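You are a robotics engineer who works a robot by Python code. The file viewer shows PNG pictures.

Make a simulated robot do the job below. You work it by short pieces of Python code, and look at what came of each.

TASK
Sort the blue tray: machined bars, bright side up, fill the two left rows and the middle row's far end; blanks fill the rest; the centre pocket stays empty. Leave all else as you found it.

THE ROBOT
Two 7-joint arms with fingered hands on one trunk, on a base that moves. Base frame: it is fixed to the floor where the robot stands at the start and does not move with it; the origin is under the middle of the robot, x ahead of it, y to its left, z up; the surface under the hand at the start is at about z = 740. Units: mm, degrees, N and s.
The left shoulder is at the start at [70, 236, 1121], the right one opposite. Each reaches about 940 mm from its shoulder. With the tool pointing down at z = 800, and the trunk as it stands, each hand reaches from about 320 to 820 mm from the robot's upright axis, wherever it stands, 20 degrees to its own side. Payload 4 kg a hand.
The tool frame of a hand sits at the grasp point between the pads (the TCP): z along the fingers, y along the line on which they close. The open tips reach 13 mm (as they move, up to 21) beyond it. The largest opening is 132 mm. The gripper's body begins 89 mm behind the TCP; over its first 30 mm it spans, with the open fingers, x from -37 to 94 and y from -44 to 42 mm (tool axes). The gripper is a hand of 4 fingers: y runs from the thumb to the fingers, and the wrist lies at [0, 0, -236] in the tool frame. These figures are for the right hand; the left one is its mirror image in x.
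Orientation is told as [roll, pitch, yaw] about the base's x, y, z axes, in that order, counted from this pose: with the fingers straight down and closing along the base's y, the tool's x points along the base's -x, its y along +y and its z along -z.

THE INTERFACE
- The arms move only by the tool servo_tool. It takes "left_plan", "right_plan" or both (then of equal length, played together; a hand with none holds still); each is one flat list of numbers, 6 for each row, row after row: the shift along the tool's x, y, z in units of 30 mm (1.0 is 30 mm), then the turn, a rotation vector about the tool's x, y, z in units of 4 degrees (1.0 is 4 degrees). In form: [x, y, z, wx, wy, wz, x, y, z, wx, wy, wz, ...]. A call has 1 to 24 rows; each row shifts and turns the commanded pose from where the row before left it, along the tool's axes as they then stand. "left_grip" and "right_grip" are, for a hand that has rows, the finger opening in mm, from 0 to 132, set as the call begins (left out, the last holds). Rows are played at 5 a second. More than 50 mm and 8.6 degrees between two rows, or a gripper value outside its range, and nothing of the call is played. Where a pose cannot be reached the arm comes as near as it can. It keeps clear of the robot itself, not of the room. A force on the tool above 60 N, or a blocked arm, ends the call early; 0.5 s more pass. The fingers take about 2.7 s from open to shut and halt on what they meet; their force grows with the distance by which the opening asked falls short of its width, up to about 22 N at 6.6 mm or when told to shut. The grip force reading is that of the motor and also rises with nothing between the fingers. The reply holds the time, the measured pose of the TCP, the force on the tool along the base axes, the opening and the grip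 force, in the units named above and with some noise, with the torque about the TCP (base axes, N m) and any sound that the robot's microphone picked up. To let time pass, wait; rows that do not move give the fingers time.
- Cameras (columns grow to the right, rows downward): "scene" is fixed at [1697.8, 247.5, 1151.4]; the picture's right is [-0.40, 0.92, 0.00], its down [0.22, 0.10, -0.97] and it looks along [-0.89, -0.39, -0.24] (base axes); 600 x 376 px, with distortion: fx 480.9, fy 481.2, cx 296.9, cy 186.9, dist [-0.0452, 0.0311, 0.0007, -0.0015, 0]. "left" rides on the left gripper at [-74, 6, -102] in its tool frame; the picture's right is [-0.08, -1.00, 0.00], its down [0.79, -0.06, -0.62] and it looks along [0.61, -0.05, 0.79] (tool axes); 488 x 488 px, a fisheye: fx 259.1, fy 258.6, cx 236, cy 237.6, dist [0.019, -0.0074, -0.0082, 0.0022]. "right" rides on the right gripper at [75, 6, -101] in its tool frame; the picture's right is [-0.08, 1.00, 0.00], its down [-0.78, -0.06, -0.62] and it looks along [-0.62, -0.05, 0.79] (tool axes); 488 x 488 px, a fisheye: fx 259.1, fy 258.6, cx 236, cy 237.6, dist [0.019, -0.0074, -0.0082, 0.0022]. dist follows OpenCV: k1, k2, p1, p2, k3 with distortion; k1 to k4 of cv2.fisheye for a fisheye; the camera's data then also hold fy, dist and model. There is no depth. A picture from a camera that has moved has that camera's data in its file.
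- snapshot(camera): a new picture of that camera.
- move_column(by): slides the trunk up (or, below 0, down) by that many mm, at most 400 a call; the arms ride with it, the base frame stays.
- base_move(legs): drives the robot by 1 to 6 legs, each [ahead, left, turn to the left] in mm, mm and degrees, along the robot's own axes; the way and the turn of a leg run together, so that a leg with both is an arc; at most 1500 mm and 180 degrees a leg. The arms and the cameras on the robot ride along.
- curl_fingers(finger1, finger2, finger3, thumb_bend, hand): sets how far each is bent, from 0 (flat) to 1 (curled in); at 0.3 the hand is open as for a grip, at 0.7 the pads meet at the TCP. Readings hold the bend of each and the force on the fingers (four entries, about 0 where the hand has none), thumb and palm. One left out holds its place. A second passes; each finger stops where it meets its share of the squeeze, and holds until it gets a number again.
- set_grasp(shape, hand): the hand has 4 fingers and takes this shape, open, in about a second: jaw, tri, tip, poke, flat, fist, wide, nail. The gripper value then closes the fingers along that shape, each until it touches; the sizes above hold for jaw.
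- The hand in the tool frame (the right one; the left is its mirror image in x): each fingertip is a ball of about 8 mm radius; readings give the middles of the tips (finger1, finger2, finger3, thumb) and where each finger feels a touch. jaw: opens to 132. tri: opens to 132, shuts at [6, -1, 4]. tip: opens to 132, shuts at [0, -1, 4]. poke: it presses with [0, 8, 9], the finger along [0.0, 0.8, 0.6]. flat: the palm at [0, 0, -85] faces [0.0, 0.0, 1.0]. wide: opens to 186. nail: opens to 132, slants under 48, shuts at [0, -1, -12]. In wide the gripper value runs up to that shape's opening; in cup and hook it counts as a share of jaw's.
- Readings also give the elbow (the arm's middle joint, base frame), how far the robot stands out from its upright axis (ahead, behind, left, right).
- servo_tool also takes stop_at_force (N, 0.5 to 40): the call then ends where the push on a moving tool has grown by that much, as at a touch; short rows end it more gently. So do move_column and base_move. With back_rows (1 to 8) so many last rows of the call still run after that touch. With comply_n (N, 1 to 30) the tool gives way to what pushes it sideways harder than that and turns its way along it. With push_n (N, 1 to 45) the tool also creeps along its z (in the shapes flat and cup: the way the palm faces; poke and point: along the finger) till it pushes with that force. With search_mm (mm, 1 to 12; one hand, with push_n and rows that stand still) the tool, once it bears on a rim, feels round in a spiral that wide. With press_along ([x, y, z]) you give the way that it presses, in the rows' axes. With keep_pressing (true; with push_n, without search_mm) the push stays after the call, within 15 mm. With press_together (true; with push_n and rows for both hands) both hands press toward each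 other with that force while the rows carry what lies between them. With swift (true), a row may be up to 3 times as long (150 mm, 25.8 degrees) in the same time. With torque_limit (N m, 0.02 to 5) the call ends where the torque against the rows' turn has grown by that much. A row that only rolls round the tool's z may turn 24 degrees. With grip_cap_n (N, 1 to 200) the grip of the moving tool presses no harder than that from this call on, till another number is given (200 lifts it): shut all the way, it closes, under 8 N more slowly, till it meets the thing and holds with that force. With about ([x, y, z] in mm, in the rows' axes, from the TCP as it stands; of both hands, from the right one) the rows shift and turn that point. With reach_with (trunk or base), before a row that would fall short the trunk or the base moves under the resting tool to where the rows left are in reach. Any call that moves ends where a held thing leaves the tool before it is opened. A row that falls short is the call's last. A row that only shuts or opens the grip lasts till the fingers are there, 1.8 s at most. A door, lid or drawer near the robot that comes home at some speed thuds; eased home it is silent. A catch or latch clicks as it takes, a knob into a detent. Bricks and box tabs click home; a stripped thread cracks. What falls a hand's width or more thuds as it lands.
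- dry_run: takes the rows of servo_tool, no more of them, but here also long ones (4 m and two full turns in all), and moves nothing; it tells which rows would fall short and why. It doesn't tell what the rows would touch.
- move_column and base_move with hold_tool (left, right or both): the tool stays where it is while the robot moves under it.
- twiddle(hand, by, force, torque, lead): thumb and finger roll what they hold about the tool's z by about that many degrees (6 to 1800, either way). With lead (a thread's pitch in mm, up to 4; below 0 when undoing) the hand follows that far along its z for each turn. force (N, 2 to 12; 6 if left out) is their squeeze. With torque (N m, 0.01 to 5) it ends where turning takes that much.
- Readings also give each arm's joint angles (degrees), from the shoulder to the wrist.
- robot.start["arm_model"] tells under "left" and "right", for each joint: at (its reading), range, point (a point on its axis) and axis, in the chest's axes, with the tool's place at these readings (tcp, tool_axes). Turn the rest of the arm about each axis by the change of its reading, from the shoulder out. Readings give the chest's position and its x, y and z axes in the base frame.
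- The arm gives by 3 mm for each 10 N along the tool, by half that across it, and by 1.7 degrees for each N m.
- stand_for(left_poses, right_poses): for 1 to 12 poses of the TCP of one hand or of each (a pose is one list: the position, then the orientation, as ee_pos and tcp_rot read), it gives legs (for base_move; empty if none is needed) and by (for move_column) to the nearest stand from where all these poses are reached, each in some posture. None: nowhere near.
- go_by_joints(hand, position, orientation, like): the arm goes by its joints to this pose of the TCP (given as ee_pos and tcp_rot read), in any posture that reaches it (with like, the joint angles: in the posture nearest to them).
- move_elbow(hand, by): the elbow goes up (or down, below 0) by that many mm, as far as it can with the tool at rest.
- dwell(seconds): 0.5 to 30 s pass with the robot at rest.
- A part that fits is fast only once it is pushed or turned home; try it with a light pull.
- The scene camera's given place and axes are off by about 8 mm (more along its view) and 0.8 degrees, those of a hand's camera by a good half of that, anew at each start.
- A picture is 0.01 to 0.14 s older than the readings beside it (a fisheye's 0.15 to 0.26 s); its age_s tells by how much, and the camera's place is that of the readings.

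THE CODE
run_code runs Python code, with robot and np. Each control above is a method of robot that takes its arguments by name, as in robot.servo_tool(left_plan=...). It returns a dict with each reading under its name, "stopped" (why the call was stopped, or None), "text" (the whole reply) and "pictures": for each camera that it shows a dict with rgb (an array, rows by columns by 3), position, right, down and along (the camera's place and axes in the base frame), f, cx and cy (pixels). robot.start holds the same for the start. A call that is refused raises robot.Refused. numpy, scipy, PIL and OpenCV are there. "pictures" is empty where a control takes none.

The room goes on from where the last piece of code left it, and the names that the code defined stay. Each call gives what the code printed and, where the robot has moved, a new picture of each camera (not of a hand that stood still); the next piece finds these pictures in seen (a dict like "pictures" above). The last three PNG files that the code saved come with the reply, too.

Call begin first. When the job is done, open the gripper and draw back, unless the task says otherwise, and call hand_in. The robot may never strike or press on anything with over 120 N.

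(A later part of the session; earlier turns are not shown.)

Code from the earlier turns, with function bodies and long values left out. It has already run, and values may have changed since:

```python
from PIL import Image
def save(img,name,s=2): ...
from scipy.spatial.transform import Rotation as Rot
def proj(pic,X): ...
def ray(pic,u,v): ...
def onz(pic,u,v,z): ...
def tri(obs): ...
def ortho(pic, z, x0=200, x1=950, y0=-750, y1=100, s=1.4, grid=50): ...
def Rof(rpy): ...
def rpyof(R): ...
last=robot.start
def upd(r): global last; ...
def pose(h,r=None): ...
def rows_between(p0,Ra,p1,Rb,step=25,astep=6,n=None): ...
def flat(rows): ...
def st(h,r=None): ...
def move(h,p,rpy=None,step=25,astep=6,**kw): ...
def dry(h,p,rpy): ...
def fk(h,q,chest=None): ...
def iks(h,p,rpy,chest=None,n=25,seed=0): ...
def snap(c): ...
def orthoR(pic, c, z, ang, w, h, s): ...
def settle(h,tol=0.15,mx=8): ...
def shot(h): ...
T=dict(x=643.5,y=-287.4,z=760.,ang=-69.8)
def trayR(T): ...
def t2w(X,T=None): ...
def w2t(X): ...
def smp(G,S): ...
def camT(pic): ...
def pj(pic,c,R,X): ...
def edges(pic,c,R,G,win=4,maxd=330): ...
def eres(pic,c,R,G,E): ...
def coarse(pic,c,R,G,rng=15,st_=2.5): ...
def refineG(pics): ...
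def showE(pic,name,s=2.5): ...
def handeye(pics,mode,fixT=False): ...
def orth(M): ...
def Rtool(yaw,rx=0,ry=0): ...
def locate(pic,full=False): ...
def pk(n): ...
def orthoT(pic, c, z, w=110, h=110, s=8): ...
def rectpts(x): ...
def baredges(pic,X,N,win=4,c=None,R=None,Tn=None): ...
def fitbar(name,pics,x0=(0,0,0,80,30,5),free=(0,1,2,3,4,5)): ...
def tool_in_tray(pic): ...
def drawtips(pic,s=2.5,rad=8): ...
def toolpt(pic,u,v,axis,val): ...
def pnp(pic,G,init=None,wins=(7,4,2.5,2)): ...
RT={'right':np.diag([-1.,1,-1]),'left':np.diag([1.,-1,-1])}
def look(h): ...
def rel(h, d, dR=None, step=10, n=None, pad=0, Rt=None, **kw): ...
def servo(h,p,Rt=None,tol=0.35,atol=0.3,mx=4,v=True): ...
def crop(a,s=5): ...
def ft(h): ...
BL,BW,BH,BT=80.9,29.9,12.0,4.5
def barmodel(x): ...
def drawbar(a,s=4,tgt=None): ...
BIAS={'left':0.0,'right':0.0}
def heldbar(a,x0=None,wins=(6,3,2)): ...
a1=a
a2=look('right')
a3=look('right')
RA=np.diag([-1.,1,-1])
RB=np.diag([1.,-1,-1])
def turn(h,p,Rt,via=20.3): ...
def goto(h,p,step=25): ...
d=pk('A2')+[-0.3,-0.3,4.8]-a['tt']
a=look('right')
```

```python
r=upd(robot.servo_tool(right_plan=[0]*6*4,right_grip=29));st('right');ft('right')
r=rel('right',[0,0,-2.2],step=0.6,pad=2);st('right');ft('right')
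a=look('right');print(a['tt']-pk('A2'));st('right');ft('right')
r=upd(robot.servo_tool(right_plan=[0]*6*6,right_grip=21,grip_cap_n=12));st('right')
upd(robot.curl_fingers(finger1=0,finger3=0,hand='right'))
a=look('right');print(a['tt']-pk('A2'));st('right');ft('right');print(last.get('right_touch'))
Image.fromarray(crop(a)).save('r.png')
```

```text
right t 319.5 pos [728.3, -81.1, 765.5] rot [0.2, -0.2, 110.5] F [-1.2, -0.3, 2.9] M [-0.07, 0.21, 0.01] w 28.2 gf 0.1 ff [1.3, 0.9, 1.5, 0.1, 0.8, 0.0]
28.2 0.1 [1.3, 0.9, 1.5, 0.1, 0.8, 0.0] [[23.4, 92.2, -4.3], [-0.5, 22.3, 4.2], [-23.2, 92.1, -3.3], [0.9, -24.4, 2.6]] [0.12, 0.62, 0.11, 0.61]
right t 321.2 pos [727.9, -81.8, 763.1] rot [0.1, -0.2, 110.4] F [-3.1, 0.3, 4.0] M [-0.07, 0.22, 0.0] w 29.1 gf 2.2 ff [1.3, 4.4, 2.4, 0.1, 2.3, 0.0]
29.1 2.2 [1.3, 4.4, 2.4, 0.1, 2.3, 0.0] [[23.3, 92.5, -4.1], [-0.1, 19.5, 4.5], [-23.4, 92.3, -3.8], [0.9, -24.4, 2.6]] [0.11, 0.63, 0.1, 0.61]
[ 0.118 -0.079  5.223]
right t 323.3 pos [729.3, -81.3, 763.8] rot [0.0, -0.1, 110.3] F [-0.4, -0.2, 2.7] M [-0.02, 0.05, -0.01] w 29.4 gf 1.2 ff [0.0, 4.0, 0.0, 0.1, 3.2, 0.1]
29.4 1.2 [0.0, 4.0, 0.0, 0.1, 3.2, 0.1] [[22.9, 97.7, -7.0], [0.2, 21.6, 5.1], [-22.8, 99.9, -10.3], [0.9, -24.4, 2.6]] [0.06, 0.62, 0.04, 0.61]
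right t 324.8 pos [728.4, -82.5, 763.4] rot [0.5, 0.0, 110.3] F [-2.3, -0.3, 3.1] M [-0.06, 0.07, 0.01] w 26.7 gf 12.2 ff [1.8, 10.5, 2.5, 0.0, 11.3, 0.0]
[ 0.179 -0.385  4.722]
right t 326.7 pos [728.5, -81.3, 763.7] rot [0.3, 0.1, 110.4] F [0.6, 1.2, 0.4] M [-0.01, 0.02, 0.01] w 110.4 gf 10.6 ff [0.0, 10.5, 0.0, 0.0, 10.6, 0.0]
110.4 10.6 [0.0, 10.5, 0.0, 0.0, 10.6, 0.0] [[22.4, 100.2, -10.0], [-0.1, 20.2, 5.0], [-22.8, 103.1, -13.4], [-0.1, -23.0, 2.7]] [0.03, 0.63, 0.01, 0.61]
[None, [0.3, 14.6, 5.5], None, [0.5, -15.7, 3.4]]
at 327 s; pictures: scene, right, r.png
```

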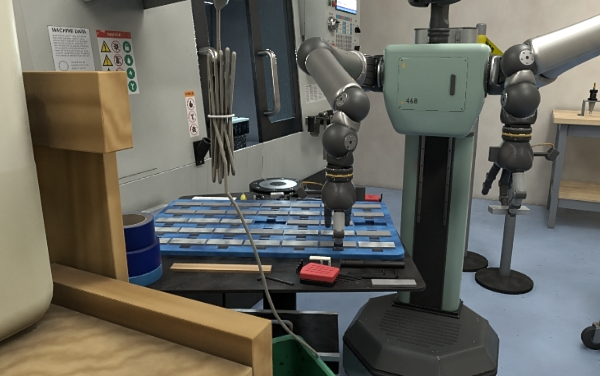

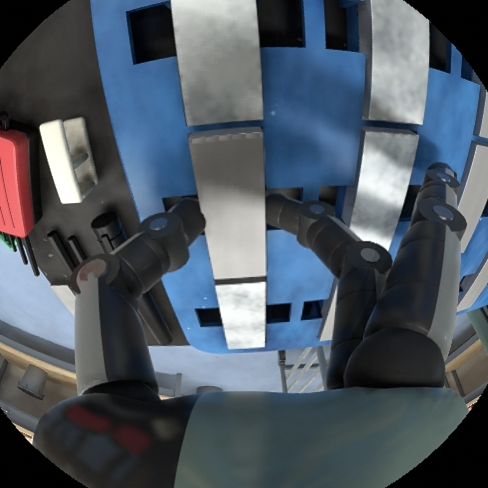

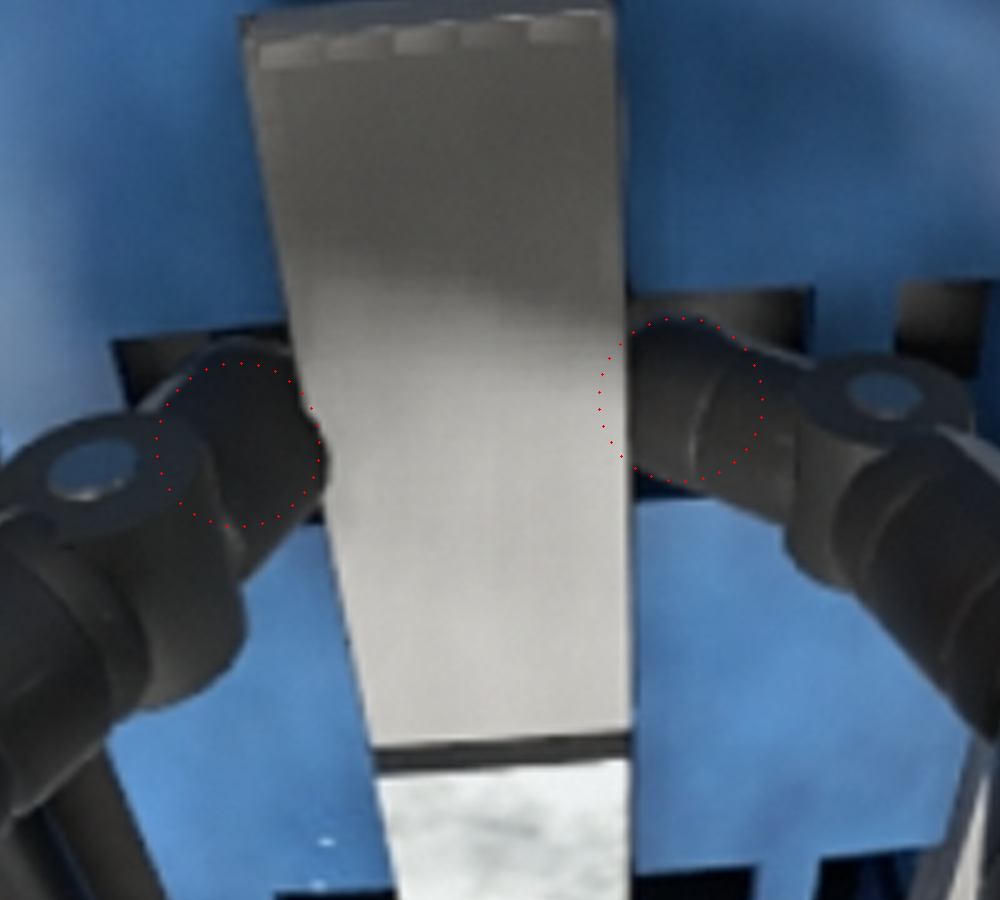

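```python
r=rel('right',[0,0,10],step=1.5);st('right')
r=rel('right',[0,0,45],step=6);st('right')
a=look('right');x=heldbar(a);print(x,a['inhand'][0],len(a['bE']),a['brms']);im1=drawbar(a)
turn('right',pk('C1')+[20,30,65],RA)
goto('right',pk('C1')+[0,0,26],10)
a=look('right');x=heldbar(a);print(x-np.r_[pk('C1'),0,0,0],a['inhand'][0],len(a['bE']),a['brms'],len(a['E']),a['rms']);ft('right');print(last['right_joint angles'])
Image.fromarray(np.hstack([im1,drawbar(a,4,'C1')])).save('r.png')
```

```text
right t 328.4 pos [729.6, -80.9, 773.7] rot [0.3, 0.1, 110.4] F [0.5, 0.3, -0.9] M [-0.04, -0.01, -0.03] w 110.4 gf 10.6 ff [0.1, 10.3, 0.0, 0.1, 10.3, 0.0]
right t 330.5 pos [729.4, -80.2, 818.0] rot [0.3, 0.1, 110.4] F [-0.4, 0.0, -0.9] M [0.01, -0.06, -0.01] w 110.4 gf 10.0 ff [0.0, 10.4, 0.0, 0.0, 10.2, 0.1]
[-170.809  150.091   56.676   -0.423    4.969    0.888] [ 1.581 -0.744  1.803] 28 0.17526050111009242
[ 0.064  0.783 26.904 -1.265 -0.055  0.024] [-0.295 -0.277 -0.038] 41 0.08787751072696268 158 0.15383633001516406
110.4 10.3 [0.0, 10.2, 0.0, 0.0, 10.2, 0.1] [[22.4, 100.2, -10.0], [-0.1, 20.2, 5.0], [-22.8, 103.1, -13.4], [-0.1, -23.0, 2.7]] [0.03, 0.63, 0.01, 0.61]
[102.7, 21.9, -111.1, 107.0, -70.8, 6.2, 153.7]
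at 341 s; pictures: scene, right, r.png
```

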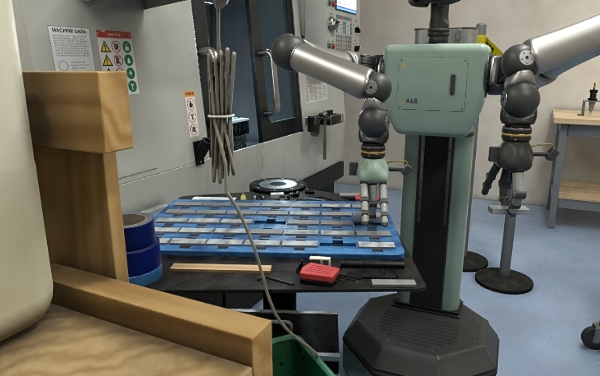

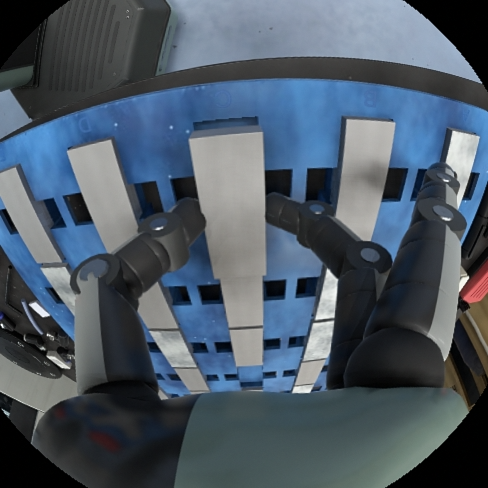

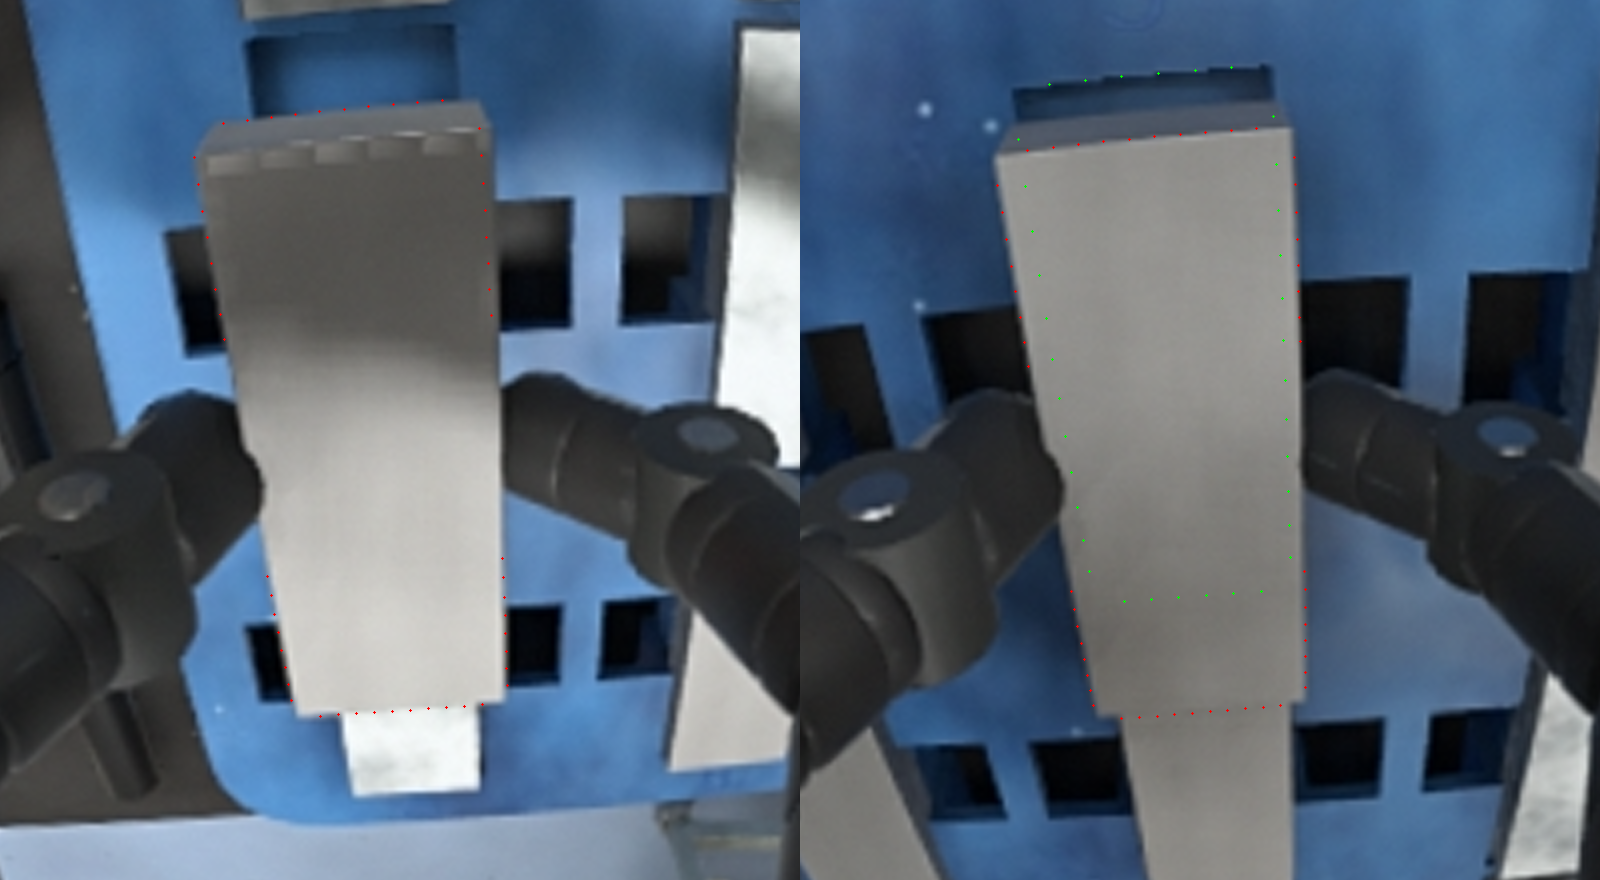

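```python
def barpose(a,inh):
    p=a['tt']+a['tRt']@inh[0];M=a['tRt']@inh[1]
    if M[0,0]<0: M=M@np.diag([-1.,-1,1])
    return p,M
def barerr(a,inh,name):
    p,M=barpose(a,inh);return p-BH*M[:,2]-pk(name),np.degrees(Rot.from_matrix(M).as_rotvec())
def align(h,name,inh,hb,tol=0.3,mx=5):
    for i in range(mx+1):
        a=look(h);e,an=barerr(a,inh,name);print(' bottom',e.round(2),an.round(2),len(a['E']),round(a['rms'],2))
        d=np.array([0,0,hb])-e
        if (np.abs(d[:2]).max()<tol and abs(d[2])<0.9 and abs(an[2])<0.3 and abs(an[1])<0.8) or i==mx:break
        w=-np.radians(an)*[0,1 if abs(an[1])>0.5 else 0,1]
        rel(h,d,Rot.from_rotvec(a['tRt'].T@w).as_matrix(),Rt=a['tRt'],step=3)
    return a
inh=a['inhand']
a=align('right','C1',inh,2.5)
r=rel('right',[0,0,-6],step=1,stop_at_force=2.5);st('right')
a=look('right');print(barerr(a,inh,'C1'));x=heldbar(a);print(x-np.r_[pk('C1'),0,0,0],a['inhand'][0]);st('right')
Image.fromarray(drawbar(a,5,'C1')).save('r.png')
```

```text
bottom [ 0.05  0.49 14.9 ] [-1.26 -0.04  0.03] 158 0.16
 bottom [-0.4  -0.12  2.52] [-1.24 -0.09  0.04] 130 0.18
 bottom [0.55 0.01 2.48] [-1.24 -0.08  0.04] 130 0.18
 bottom [0.52 0.   2.48] [-1.24 -0.08  0.05] 130 0.18
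 bottom [-0.62  0.04  2.45] [-1.24 -0.08  0.06] 128 0.16
 bottom [0.34 0.2  2.43] [-1.23 -0.1   0.05] 130 0.16
right t 352.4 pos [559.2, -52.6, 766.0] rot [0.3, 0.2, -69.7] F [-0.7, 0.8, -0.5] M [0.01, 0.04, 0.02] w 110.4 gf 9.6 ff [0.0, 10.2, 0.0, 0.0, 10.2, 0.0]
(array([ 0.068, -0.212, -3.965]), array([-1.234, -0.079,  0.047]))
[ 0.056 -0.013  7.774 -0.531  0.148  0.011] [-0.301 -0.338  0.22 ]
right t 354.0 pos [559.2, -52.6, 766.2] rot [0.3, 0.2, -69.7] F [0.2, 0.0, -1.0] M [0.02, 0.02, 0.02] w 110.4 gf 10.0 ff [0.0, 10.2, 0.0, 0.1, 10.3, 0.0]
at 354 s; pictures: scene, right, r.png
```

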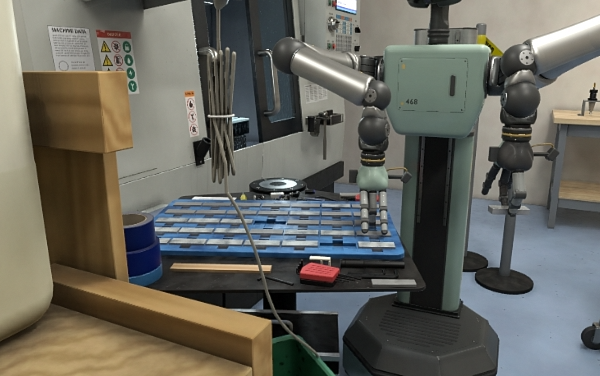

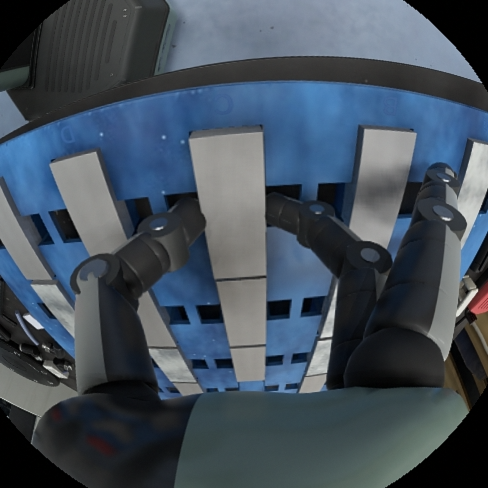

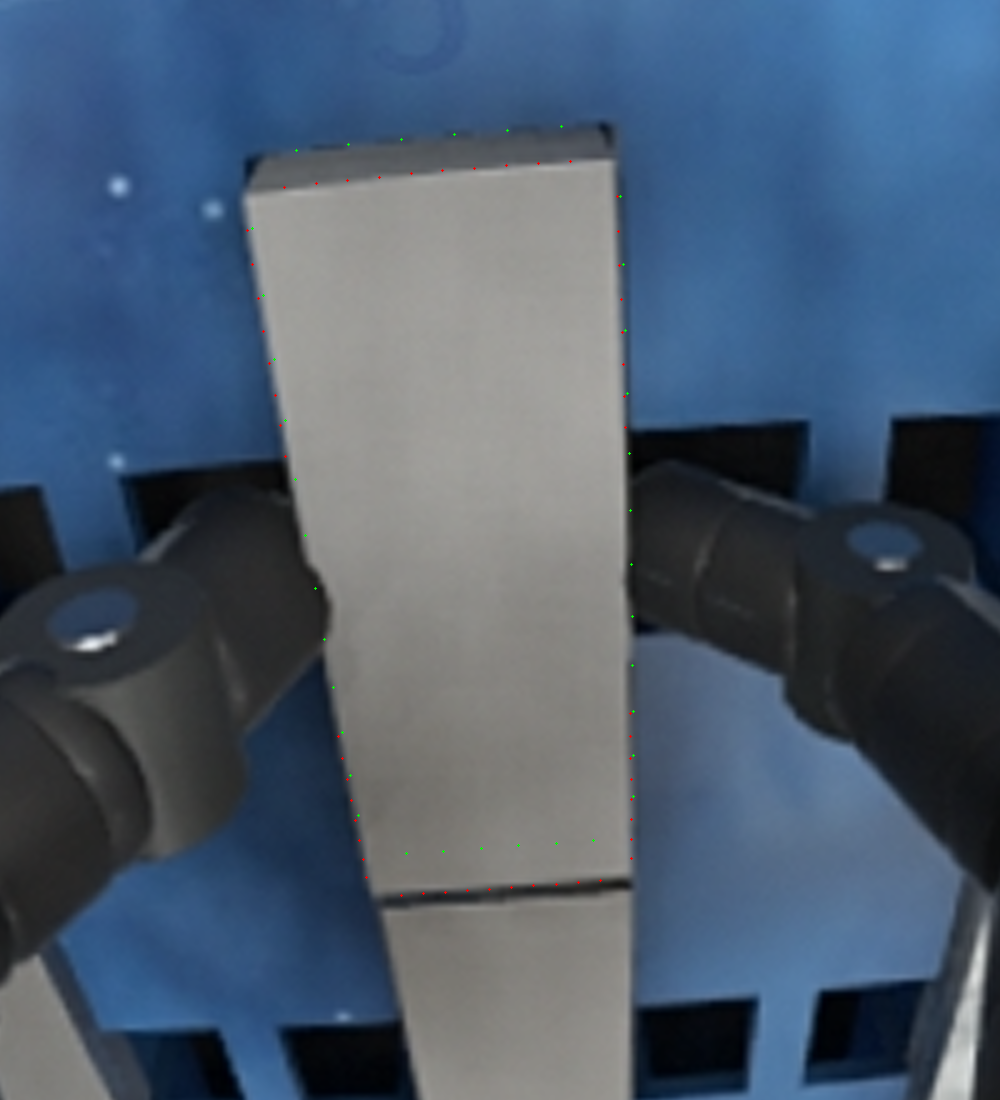

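```python
r=rel('right',[0,0,-3.3],step=0.8,stop_at_force=3);st('right')
a=look('right');print(barerr(a,inh,'C1'));st('right')
r=upd(robot.servo_tool(right_plan=[0]*6*2,right_grip=31));st('right');ft('right')
upd(robot.dwell(seconds=0.5));st('right');ft('right')
r=rel('right',[0,0,3],step=1);st('right');ft('right')
r=upd(robot.servo_tool(right_plan=[0]*6*2,right_grip=34.5));
r=rel('right',[0,0,20],step=3);st('right');ft('right')
a=look('right');x=heldbar(a,np.r_[pk('C1')+[0,0,4.5],0,0,0]);print(x-np.r_[pk('C1'),0,0,0],len(a['bE']))
Image.fromarray(drawbar(a,5)).save('r.png')
```

```text
right t 355.1 pos [560.0, -53.4, 764.4] rot [0.3, 0.2, -69.7] F [-0.3, 0.4, -0.4] M [0.0, -0.01, -0.02] w 110.4 gf 10.2 ff [0.1, 10.1, 0.1, 0.0, 10.3, 0.0]
(array([-0.152, -0.009, -6.866]), array([-1.192, -0.053,  0.06 ]))
right t 356.1 pos [560.0, -53.4, 764.4] rot [0.3, 0.2, -69.7] F [-0.3, 0.1, -0.7] M [0.01, -0.04, -0.01] w 110.4 gf 9.9 ff [0.0, 10.2, 0.1, 0.1, 10.2, 0.0]
right t 357.4 pos [560.0, -53.3, 764.4] rot [0.4, 0.1, -69.8] F [-0.4, 0.4, 2.2] M [0.0, -0.01, -0.01] w 29.5 gf 0.0 ff [0.0, 4.0, 0.0, 0.1, 3.3, 0.0]
29.5 0.0 [0.0, 4.0, 0.0, 0.1, 3.3, 0.0] [[23.2, 98.2, -8.1], [0.0, 20.9, 5.2], [-22.8, 103.1, -13.4], [0.0, -23.9, 3.1]] [0.05, 0.62, 0.01, 0.61]
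right t 357.9 pos [560.0, -53.3, 764.3] rot [0.4, 0.1, -69.8] F [-0.5, 0.0, 1.9] M [0.0, -0.08, 0.02] w 30.7 gf 0.0 ff [0.0, 4.2, 0.0, 0.0, 3.6, 0.1]
30.7 0.0 [0.0, 4.2, 0.0, 0.0, 3.6, 0.1] [[23.2, 98.2, -8.1], [0.5, 20.9, 4.3], [-22.8, 103.1, -13.4], [0.0, -23.9, 3.1]] [0.05, 0.62, 0.01, 0.6]
right t 358.7 pos [558.5, -52.4, 765.4] rot [0.4, 0.1, -69.8] F [0.3, -0.5, 0.3] M [-0.01, -0.03, 0.0] w 32.6 gf 0.1 ff [0.0, 0.5, 0.1, 0.1, 0.7, 0.0]
32.6 0.1 [0.0, 0.5, 0.1, 0.1, 0.7, 0.0] [[23.2, 98.2, -8.1], [-0.5, 22.1, 4.4], [-22.8, 103.1, -13.4], [0.2, -25.7, 2.6]] [0.05, 0.61, 0.01, 0.59]
right t 361.1 pos [559.4, -53.2, 787.3] rot [0.4, 0.1, -69.8] F [-0.5, 0.2, -0.3] M [-0.03, 0.0, -0.03] w 35.0 gf 0.2 ff [0.0, 0.1, 0.0, 0.0, 0.1, 0.1]
35.0 0.2 [0.0, 0.1, 0.0, 0.0, 0.1, 0.1] [[23.4, 101.2, -11.1], [-0.1, 24.5, 6.0], [-22.8, 103.1, -13.4], [0.1, -27.1, 3.0]] [0.02, 0.6, 0.0, 0.59]
[-0.332  0.123  4.911 -0.877 -0.114 -0.053] 52
at 362 s; pictures: scene, right, r.png
```

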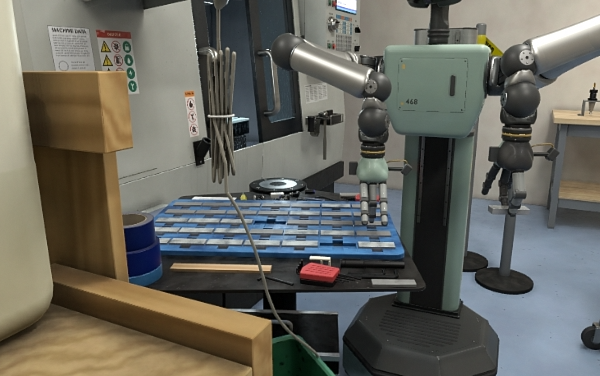

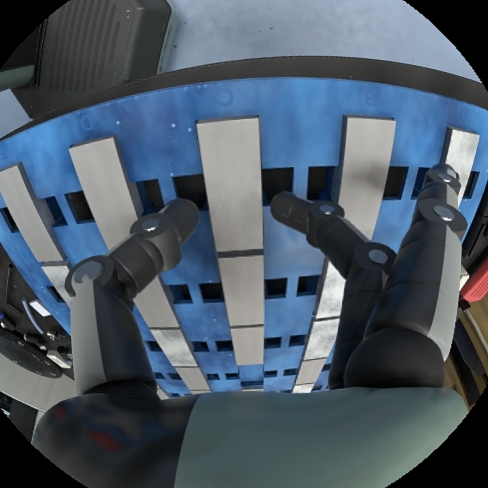

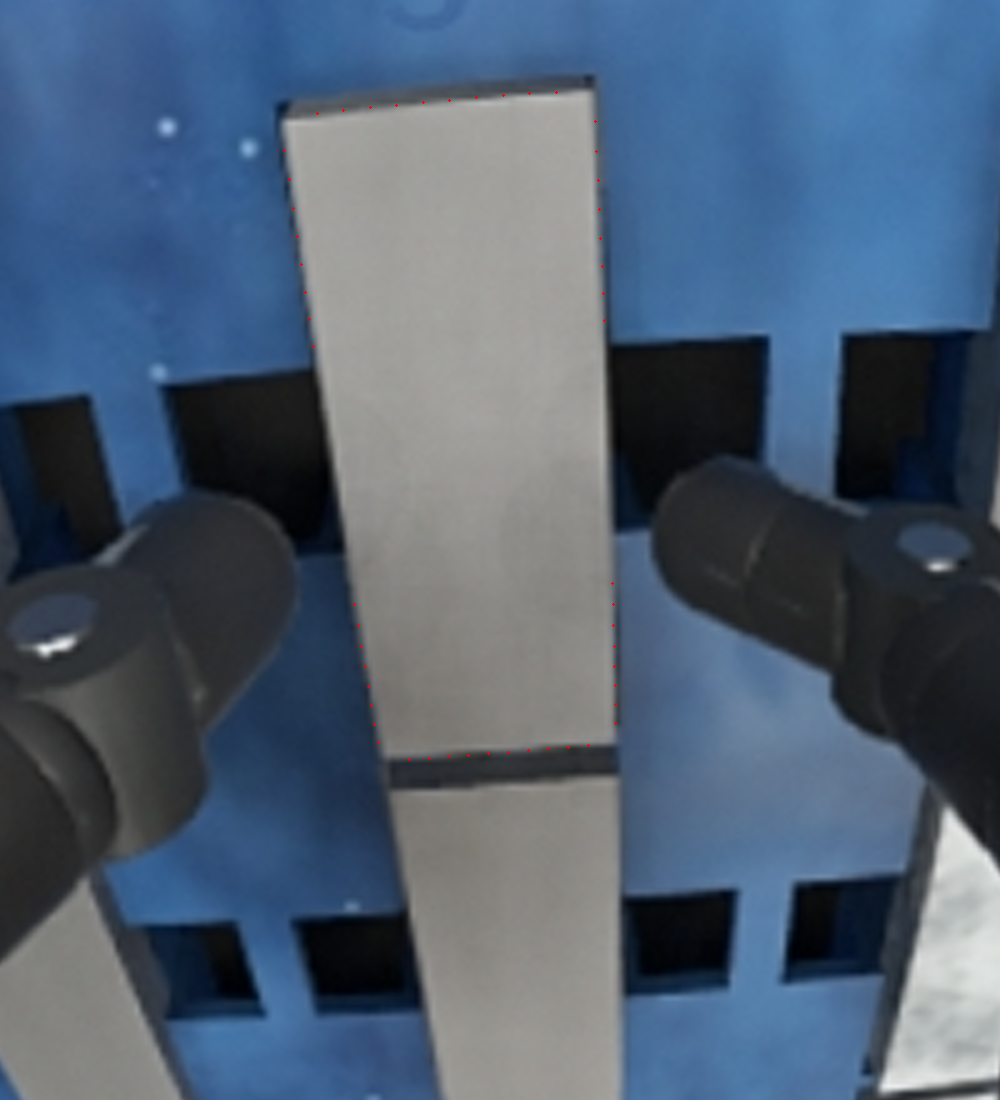

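```python
def pick(h,name,off):
    c=pk(name)+[off[0],off[1],0]
    goto(h,c+[0,0,50]);upd(robot.servo_tool(**{h+'_plan':[0]*6*3,h+'_grip':32}));goto(h,c+[0,0,22],10)
    a=servo(h,c+[0,0,18],tol=0.5)
    r=rel(h,[0,0,-9.5],step=1.5,stop_at_force=3)
    a=look(h);print('at rim',a['tt']-pk(name));st(h)
    assert a['tt'][2]<10.5 and np.abs((a['tt']-c)[:2]).max()<1.6
    upd(robot.servo_tool(**{h+'_plan':[0]*6*2,h+'_grip':29}))
    for i in range(3):
        d=c+[0,0,4.7]-a['tt']
        if d[2]>-0.7 or last[h+'_contact_force'][2]>6:break
        r=rel(h,d*[.7,.7,1],step=0.7);a=look(h);print('down',a['tt']-pk(name));st(h)
    upd(robot.servo_tool(**{h+'_plan':[0]*6*6,h+'_grip':21},grip_cap_n=12))
    upd(robot.curl_fingers(finger1=0,finger3=0,hand=h))
    a=look(h);print('gripped',a['tt']-pk(name));st(h);print(last.get(h+'_touch'))
    ff=last[h+'_finger forces'];assert ff[1]>6 and ff[4]>6 and a['tt'][2]<6.0
    rel(h,[0,0,10],step=1.5);st(h);rel(h,[0,0,14],step=4)
    a=look(h);x=heldbar(a);print('held',x-np.r_[pk(name),0,0,0],a['inhand'][0],len(a['bE']),a['brms']);st(h)
    return a
rel('right',[0,0,25],step=10)
a=pick('right','E2',(0,0.1));Image.fromarray(drawbar(a,5)).save('r.png')
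```

```text
err [ 1.63 -1.12 -3.6 ] [ 0.01 -0.14  0.01] 136 0.16
 err [ 0.19 -0.04  0.11] [ 0.04 -0.14  0.01] 125 0.22
at rim [-0.128  0.364  8.394]
right t 375.1 pos [448.6, -184.3, 768.0] rot [-0.1, 0.2, -69.8] F [0.4, 0.2, 1.4] M [0.02, 0.02, 0.02] w 31.4 gf 0.0 ff [0.1, 0.3, 0.0, 0.0, 2.3, 0.0]
STOPPED: stopped in row 2 (right hand): the held thing left the tool; the commanded pose is now the measured one
down [-0.236 -0.024  5.748]
right t 378.8 pos [448.1, -186.3, 764.2] rot [0.1, 0.2, -69.8] F [0.6, -0.4, 4.3] M [-0.02, 0.05, 0.01] w 27.4 gf 0.1 ff [0.0, 3.2, 0.0, 0.0, 4.0, 0.0]
down [-0.234  0.246  5.464]
right t 380.7 pos [448.4, -186.2, 764.0] rot [0.4, 0.2, -69.7] F [-0.9, -0.4, 8.7] M [0.05, -0.13, -0.01] w 27.9 gf 0.0 ff [0.0, 7.5, 0.0, 0.0, 4.7, 0.0]
gripped [-0.088  0.163  4.184]
right t 384.1 pos [448.7, -185.2, 764.5] rot [0.2, 0.2, -69.7] F [-0.2, 0.4, 3.0] M [-0.01, -0.03, 0.0] w 109.8 gf 11.2 ff [0.1, 13.0, 0.0, 0.0, 10.4, 0.0]
[None, [0.7, 16.7, 4.8], None, [-0.1, -14.6, 2.9]]
right t 386.0 pos [448.8, -185.2, 770.7] rot [0.0, 0.2, -69.7] F [-0.1, 0.5, 0.2] M [-0.01, 0.0, -0.01] w 109.8 gf 10.3 ff [0.0, 10.4, 0.0, 0.0, 10.4, 0.1]
held [-0.309 -0.026 27.284 -1.227  0.267 -0.245] [ 0.156  0.042 -0.467] 45 0.182413934052654
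right t 388.7 pos [447.8, -184.2, 785.2] rot [0.0, 0.2, -69.7] F [0.2, -0.4, -0.5] M [-0.03, 0.02, -0.03] w 109.8 gf 10.9 ff [0.0, 10.4, 0.0, 0.0, 10.4, 0.0]
at 389 s; pictures: scene, right, r.png
```

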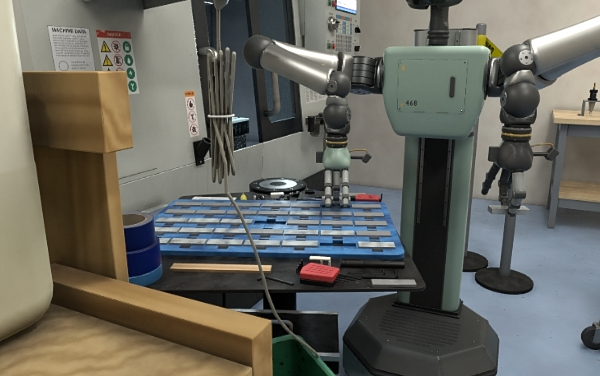

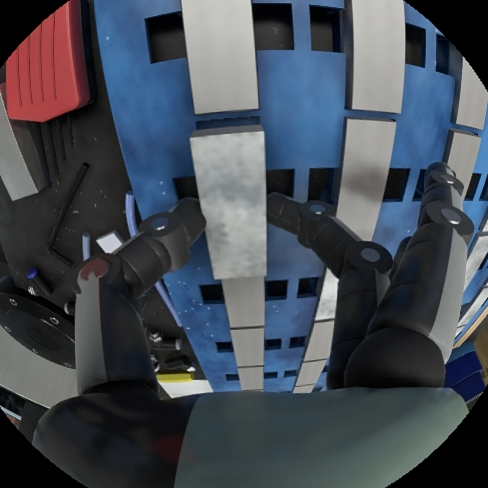

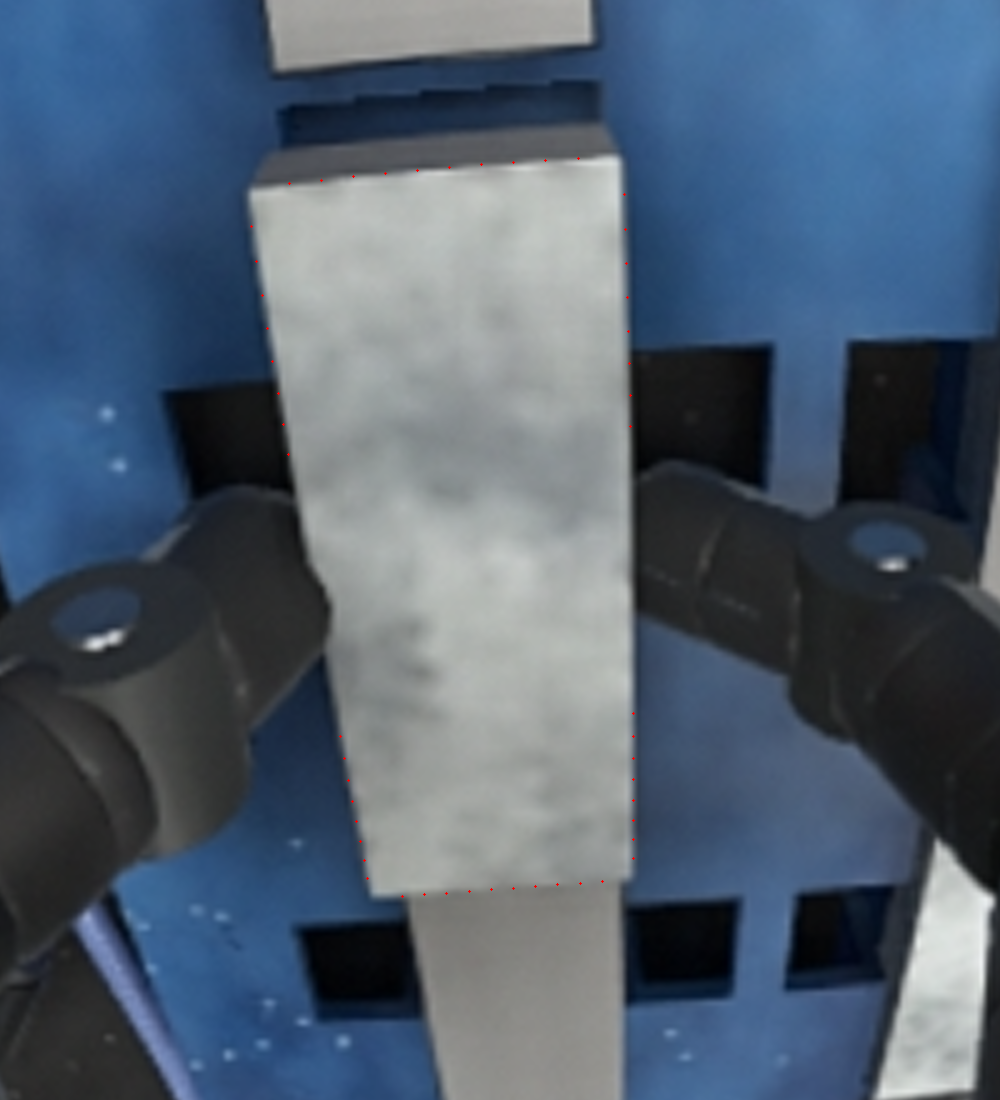

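```python
inh=a['inhand']
def insert(h,name,inh):
    goto(h,pk(name)+[0,0,26],10)
    a=align(h,name,inh,2.5,tol=0.45)
    r=rel(h,[0,0,-6],step=1,stop_at_force=2.5);st(h)
    a=look(h);e,an=barerr(a,inh,name);print('in',e,an);st(h)
    return a,e,r
def release(h,name,inh,e):
    assert e[2]<-2.5
    r=rel(h,[-e[0]*.5,-e[1]*.5,-7.0-e[2]],step=0.8,stop_at_force=3);st(h)
    a=look(h);e,an=barerr(a,inh,name);print('down',e,an)
    assert e[2]<-5.5
    upd(robot.servo_tool(**{h+'_plan':[0]*6*2,h+'_grip':31}));upd(robot.dwell(seconds=0.5));st(h)
    rel(h,[0,0,3],step=1)
    upd(robot.servo_tool(**{h+'_plan':[0]*6*2,h+'_grip':34.5}))
    rel(h,[0,0,20],step=3);st(h)
    a=look(h);x=heldbar(a,np.r_[pk(name)+[0,0,4.5],0,0,0]);print('lies',x-np.r_[pk(name),0,0,0],len(a['bE']))
    return a
rel('right',[0,0,35],step=8)
turn('right',pk('B2')+[0,0,65],RB)
goto('right',pk('A2')+[0,0,55],15)
a,e,r=insert('right','A2',inh)
a['bar']=np.r_[barpose(a,inh)[0],barerr(a,inh,'A2')[1]]
Image.fromarray(drawbar(a,5,'A2')).save('r.png')
```

```text
bottom [-1.37  0.07 13.7 ] [ 1.01 -0.23 -0.48] 123 0.16
 bottom [-0.04  0.17  2.66] [ 0.91 -0.24  0.04] 96 0.2
right t 405.6 pos [729.0, -81.9, 767.5] rot [0.2, 0.1, 110.5] F [0.2, 0.2, -1.7] M [-0.03, 0.01, -0.01] w 109.8 gf 10.1 ff [0.0, 10.3, 0.0, 0.1, 10.3, 0.0]
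in [-0.022  0.055 -3.234] [ 0.917 -0.237  0.049]
right t 406.6 pos [729.2, -81.7, 767.6] rot [0.2, 0.1, 110.5] F [-0.4, -0.6, -0.7] M [0.01, -0.01, -0.01] w 109.8 gf 10.4 ff [0.0, 10.3, 0.0, 0.0, 10.3, 0.1]
at 407 s; pictures: scene, right, r.png
```

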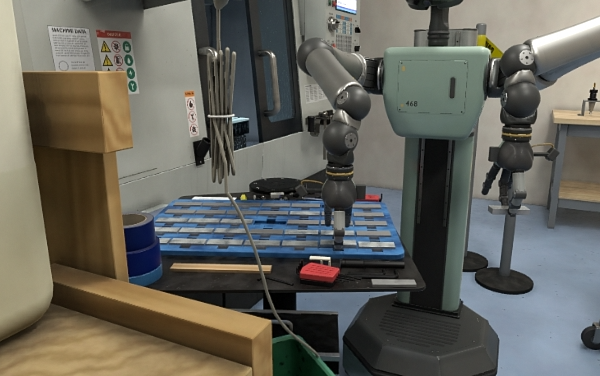

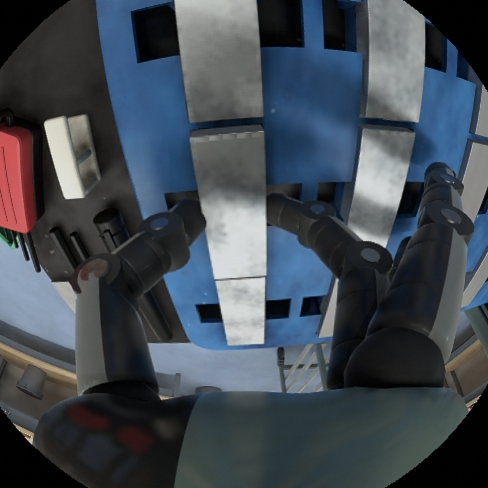

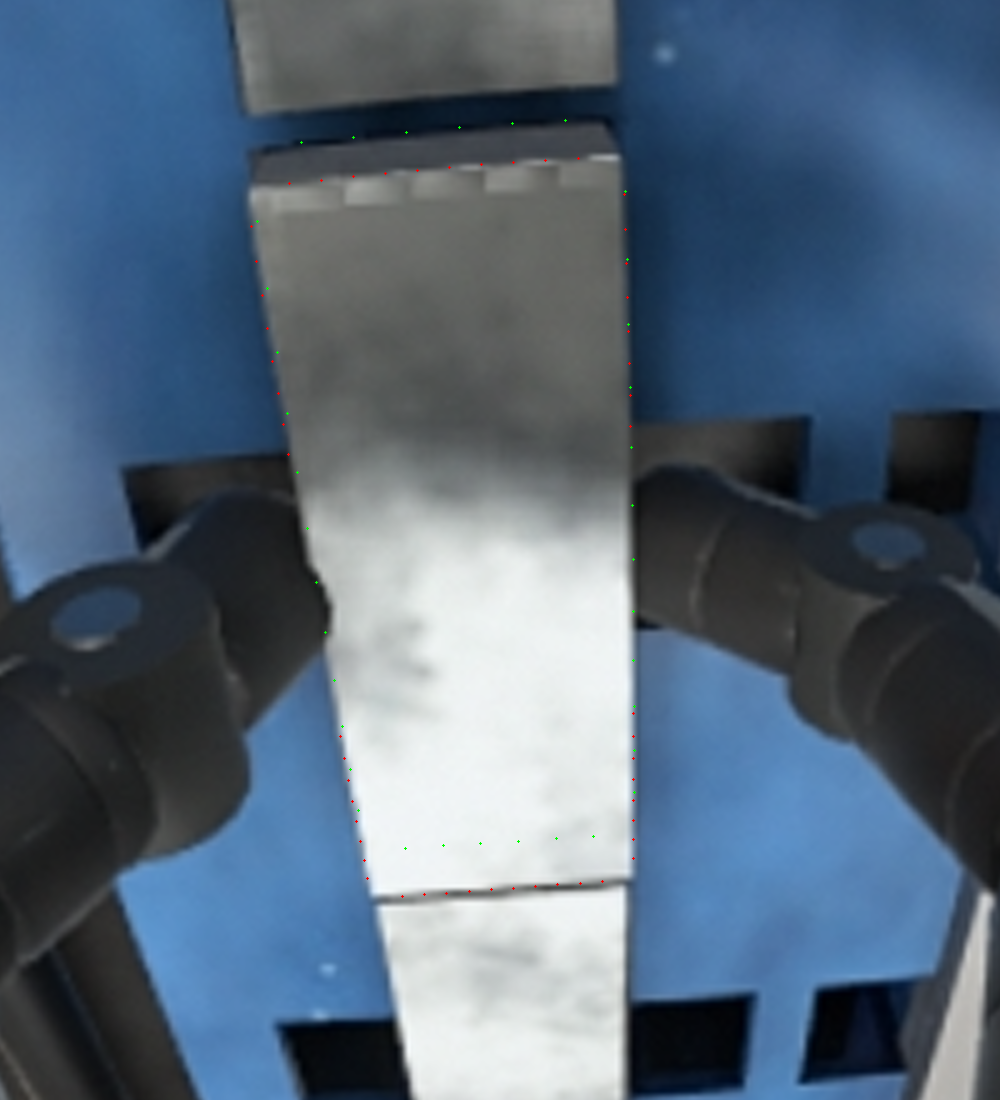

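```python
a=release('right','A2',inh,e);Image.fromarray(drawbar(a,5)).save('r.png')
rel('right',[0,0,35],step=10)
turn('right',pk('B3')+[0,0,65],RA);st('right')
```

```text
right t 407.9 pos [730.4, -80.9, 764.7] rot [0.2, 0.1, 110.5] F [0.3, -1.4, 0.9] M [-0.02, 0.04, 0.03] w 109.8 gf 10.6 ff [0.0, 10.5, 0.0, 0.0, 10.5, 0.1]
down [ 0.261  0.795 -7.074] [ 0.838 -0.231  0.045]
right t 410.7 pos [729.6, -79.7, 764.0] rot [0.4, 0.1, 110.6] F [-0.5, 0.0, 2.6] M [-0.01, 0.03, 0.0] w 30.5 gf 0.1 ff [0.0, 4.9, 0.0, 0.0, 5.4, 0.0]
right t 414.6 pos [730.2, -80.6, 787.5] rot [0.3, 0.1, 110.7] F [-0.1, -0.3, -0.2] M [0.01, -0.02, -0.03] w 34.1 gf 0.0 ff [0.0, 0.0, 0.1, 0.1, 0.0, 0.1]
lies [-0.135 -0.07   4.88   1.228  0.275 -0.036] 51
right t 424.3 pos [690.3, -189.0, 824.3] rot [-0.1, 0.1, -69.5] F [-0.1, -0.4, -0.1] M [0.01, 0.01, 0.0] w 34.1 gf 0.0 ff [0.1, 0.0, 0.0, 0.0, 0.0, 0.0]
at 424 s; pictures: scene, right, r.png
```

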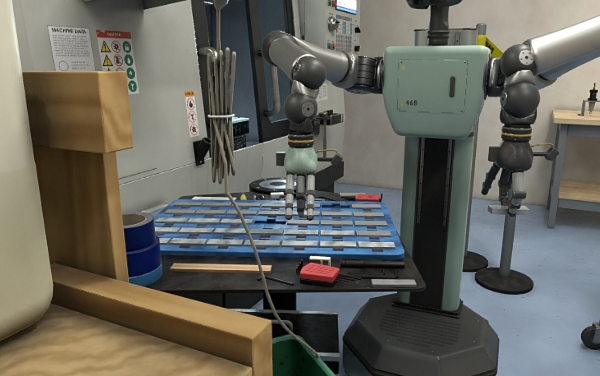

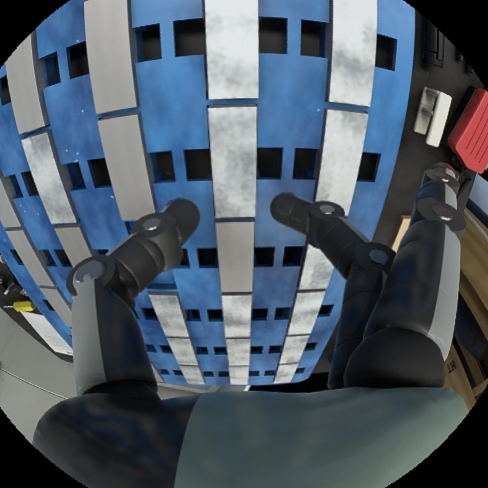

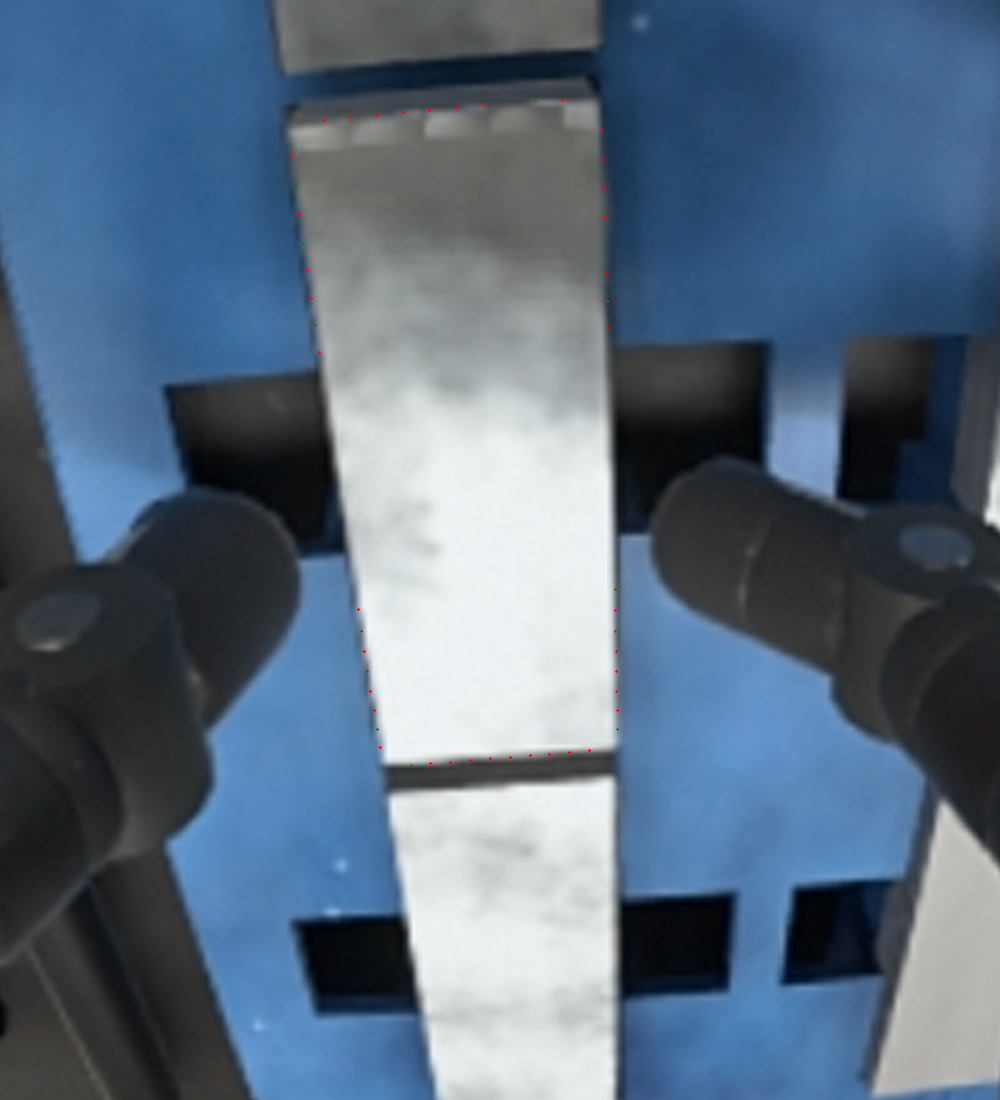

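```python
def pick(h,name,off):
    c=pk(name)+[off[0],off[1],0]
    goto(h,c+[0,0,50]);upd(robot.servo_tool(**{h+'_plan':[0]*6*3,h+'_grip':31.5}));goto(h,c+[0,0,22],10)
    a=servo(h,c+[0,0,18],tol=0.5)
    r=rel(h,[0,0,-9.5],step=1.5,stop_at_force=3)
    a=look(h);print('at rim',a['tt']-pk(name));st(h)
    assert a['tt'][2]<10.5 and np.abs((a['tt']-c)[:2]).max()<1.6
    d=c+[0,0,4.7]-a['tt']
    r=rel(h,d*[.7,.7,1],step=0.7);a=look(h);print('down',a['tt']-pk(name));st(h)
    upd(robot.servo_tool(**{h+'_plan':[0]*6*6,h+'_grip':21},grip_cap_n=12))
    upd(robot.curl_fingers(finger1=0,finger3=0,hand=h))
    a=look(h);print('gripped',a['tt']-pk(name));st(h);print(last.get(h+'_touch'))
    ff=last[h+'_finger forces'];assert ff[1]>6 and ff[4]>6 and a['tt'][2]<6.0
    return lift(h,name)
def lift(h,name):
    rel(h,[0,0,10],step=1.5);st(h);rel(h,[0,0,14],step=4)
    a=look(h);x=heldbar(a);print('held',x-np.r_[pk(name),0,0,0],a['inhand'][0],len(a['bE']),a['brms']);st(h)
    return a
a=pick('right','B4',(-0.3,0.2));Image.fromarray(drawbar(a,5)).save('r.png')
```

```text
err [-0.05 -0.81 -3.77] [ 0.26 -0.2  -0.57] 197 0.16
 err [ 0.86  0.08 -0.77] [ 0.25  0.27 -0.06] 190 0.21
 err [ 0.18 -0.11  0.25] [-0.35 -0.23 -0.05] 192 0.17
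 err [ 0.23 -0.41  0.1 ] [0.13 0.26 0.45] 188 0.19
 err [-0.14 -0.01 -0.18] [-0.05 -0.12 -0.25] 189 0.2
at rim [-0.266  0.465  8.212]
right t 438.9 pos [719.1, -267.8, 766.8] rot [-0.1, 0.0, -70.0] F [1.0, 0.2, -0.1] M [-0.05, 0.02, -0.04] w 31.8 gf 0.1 ff [0.1, 0.0, 0.1, 0.0, 0.6, 0.0]
down [-0.272  0.115  6.179]
right t 441.4 pos [719.7, -267.2, 763.8] rot [0.0, 0.0, -69.9] F [0.9, 0.8, 3.0] M [0.0, -0.03, 0.02] w 30.2 gf 0.0 ff [0.0, 3.8, 0.1, 0.0, 4.5, 0.1]
gripped [-0.426 -0.055  5.033]
right t 445.0 pos [719.4, -268.1, 764.5] rot [0.0, 0.2, -70.1] F [0.5, -1.4, 2.1] M [0.05, -0.04, -0.02] w 109.6 gf 11.8 ff [0.0, 11.3, 0.0, 0.0, 11.5, 0.0]
[None, [0.1, 14.2, 4.9], None, [-0.6, -16.2, 3.4]]
right t 446.7 pos [719.3, -268.8, 772.7] rot [0.0, 0.2, -70.0] F [-0.7, -0.6, -0.4] M [0.03, 0.03, -0.01] w 109.6 gf 11.1 ff [0.0, 11.1, 0.0, 0.0, 11.1, 0.0]
held [-0.776 -0.181 27.907 -1.358 -0.126 -0.008] [ 0.344 -0.296  0.314] 43 0.14610859107020283
right t 449.4 pos [719.5, -267.8, 787.9] rot [-0.1, 0.2, -70.1] F [-0.8, 0.4, -1.3] M [0.02, 0.01, -0.03] w 109.6 gf 11.7 ff [0.0, 11.1, 0.0, 0.1, 11.1, 0.0]
at 449 s; pictures: scene, right, r.png
```

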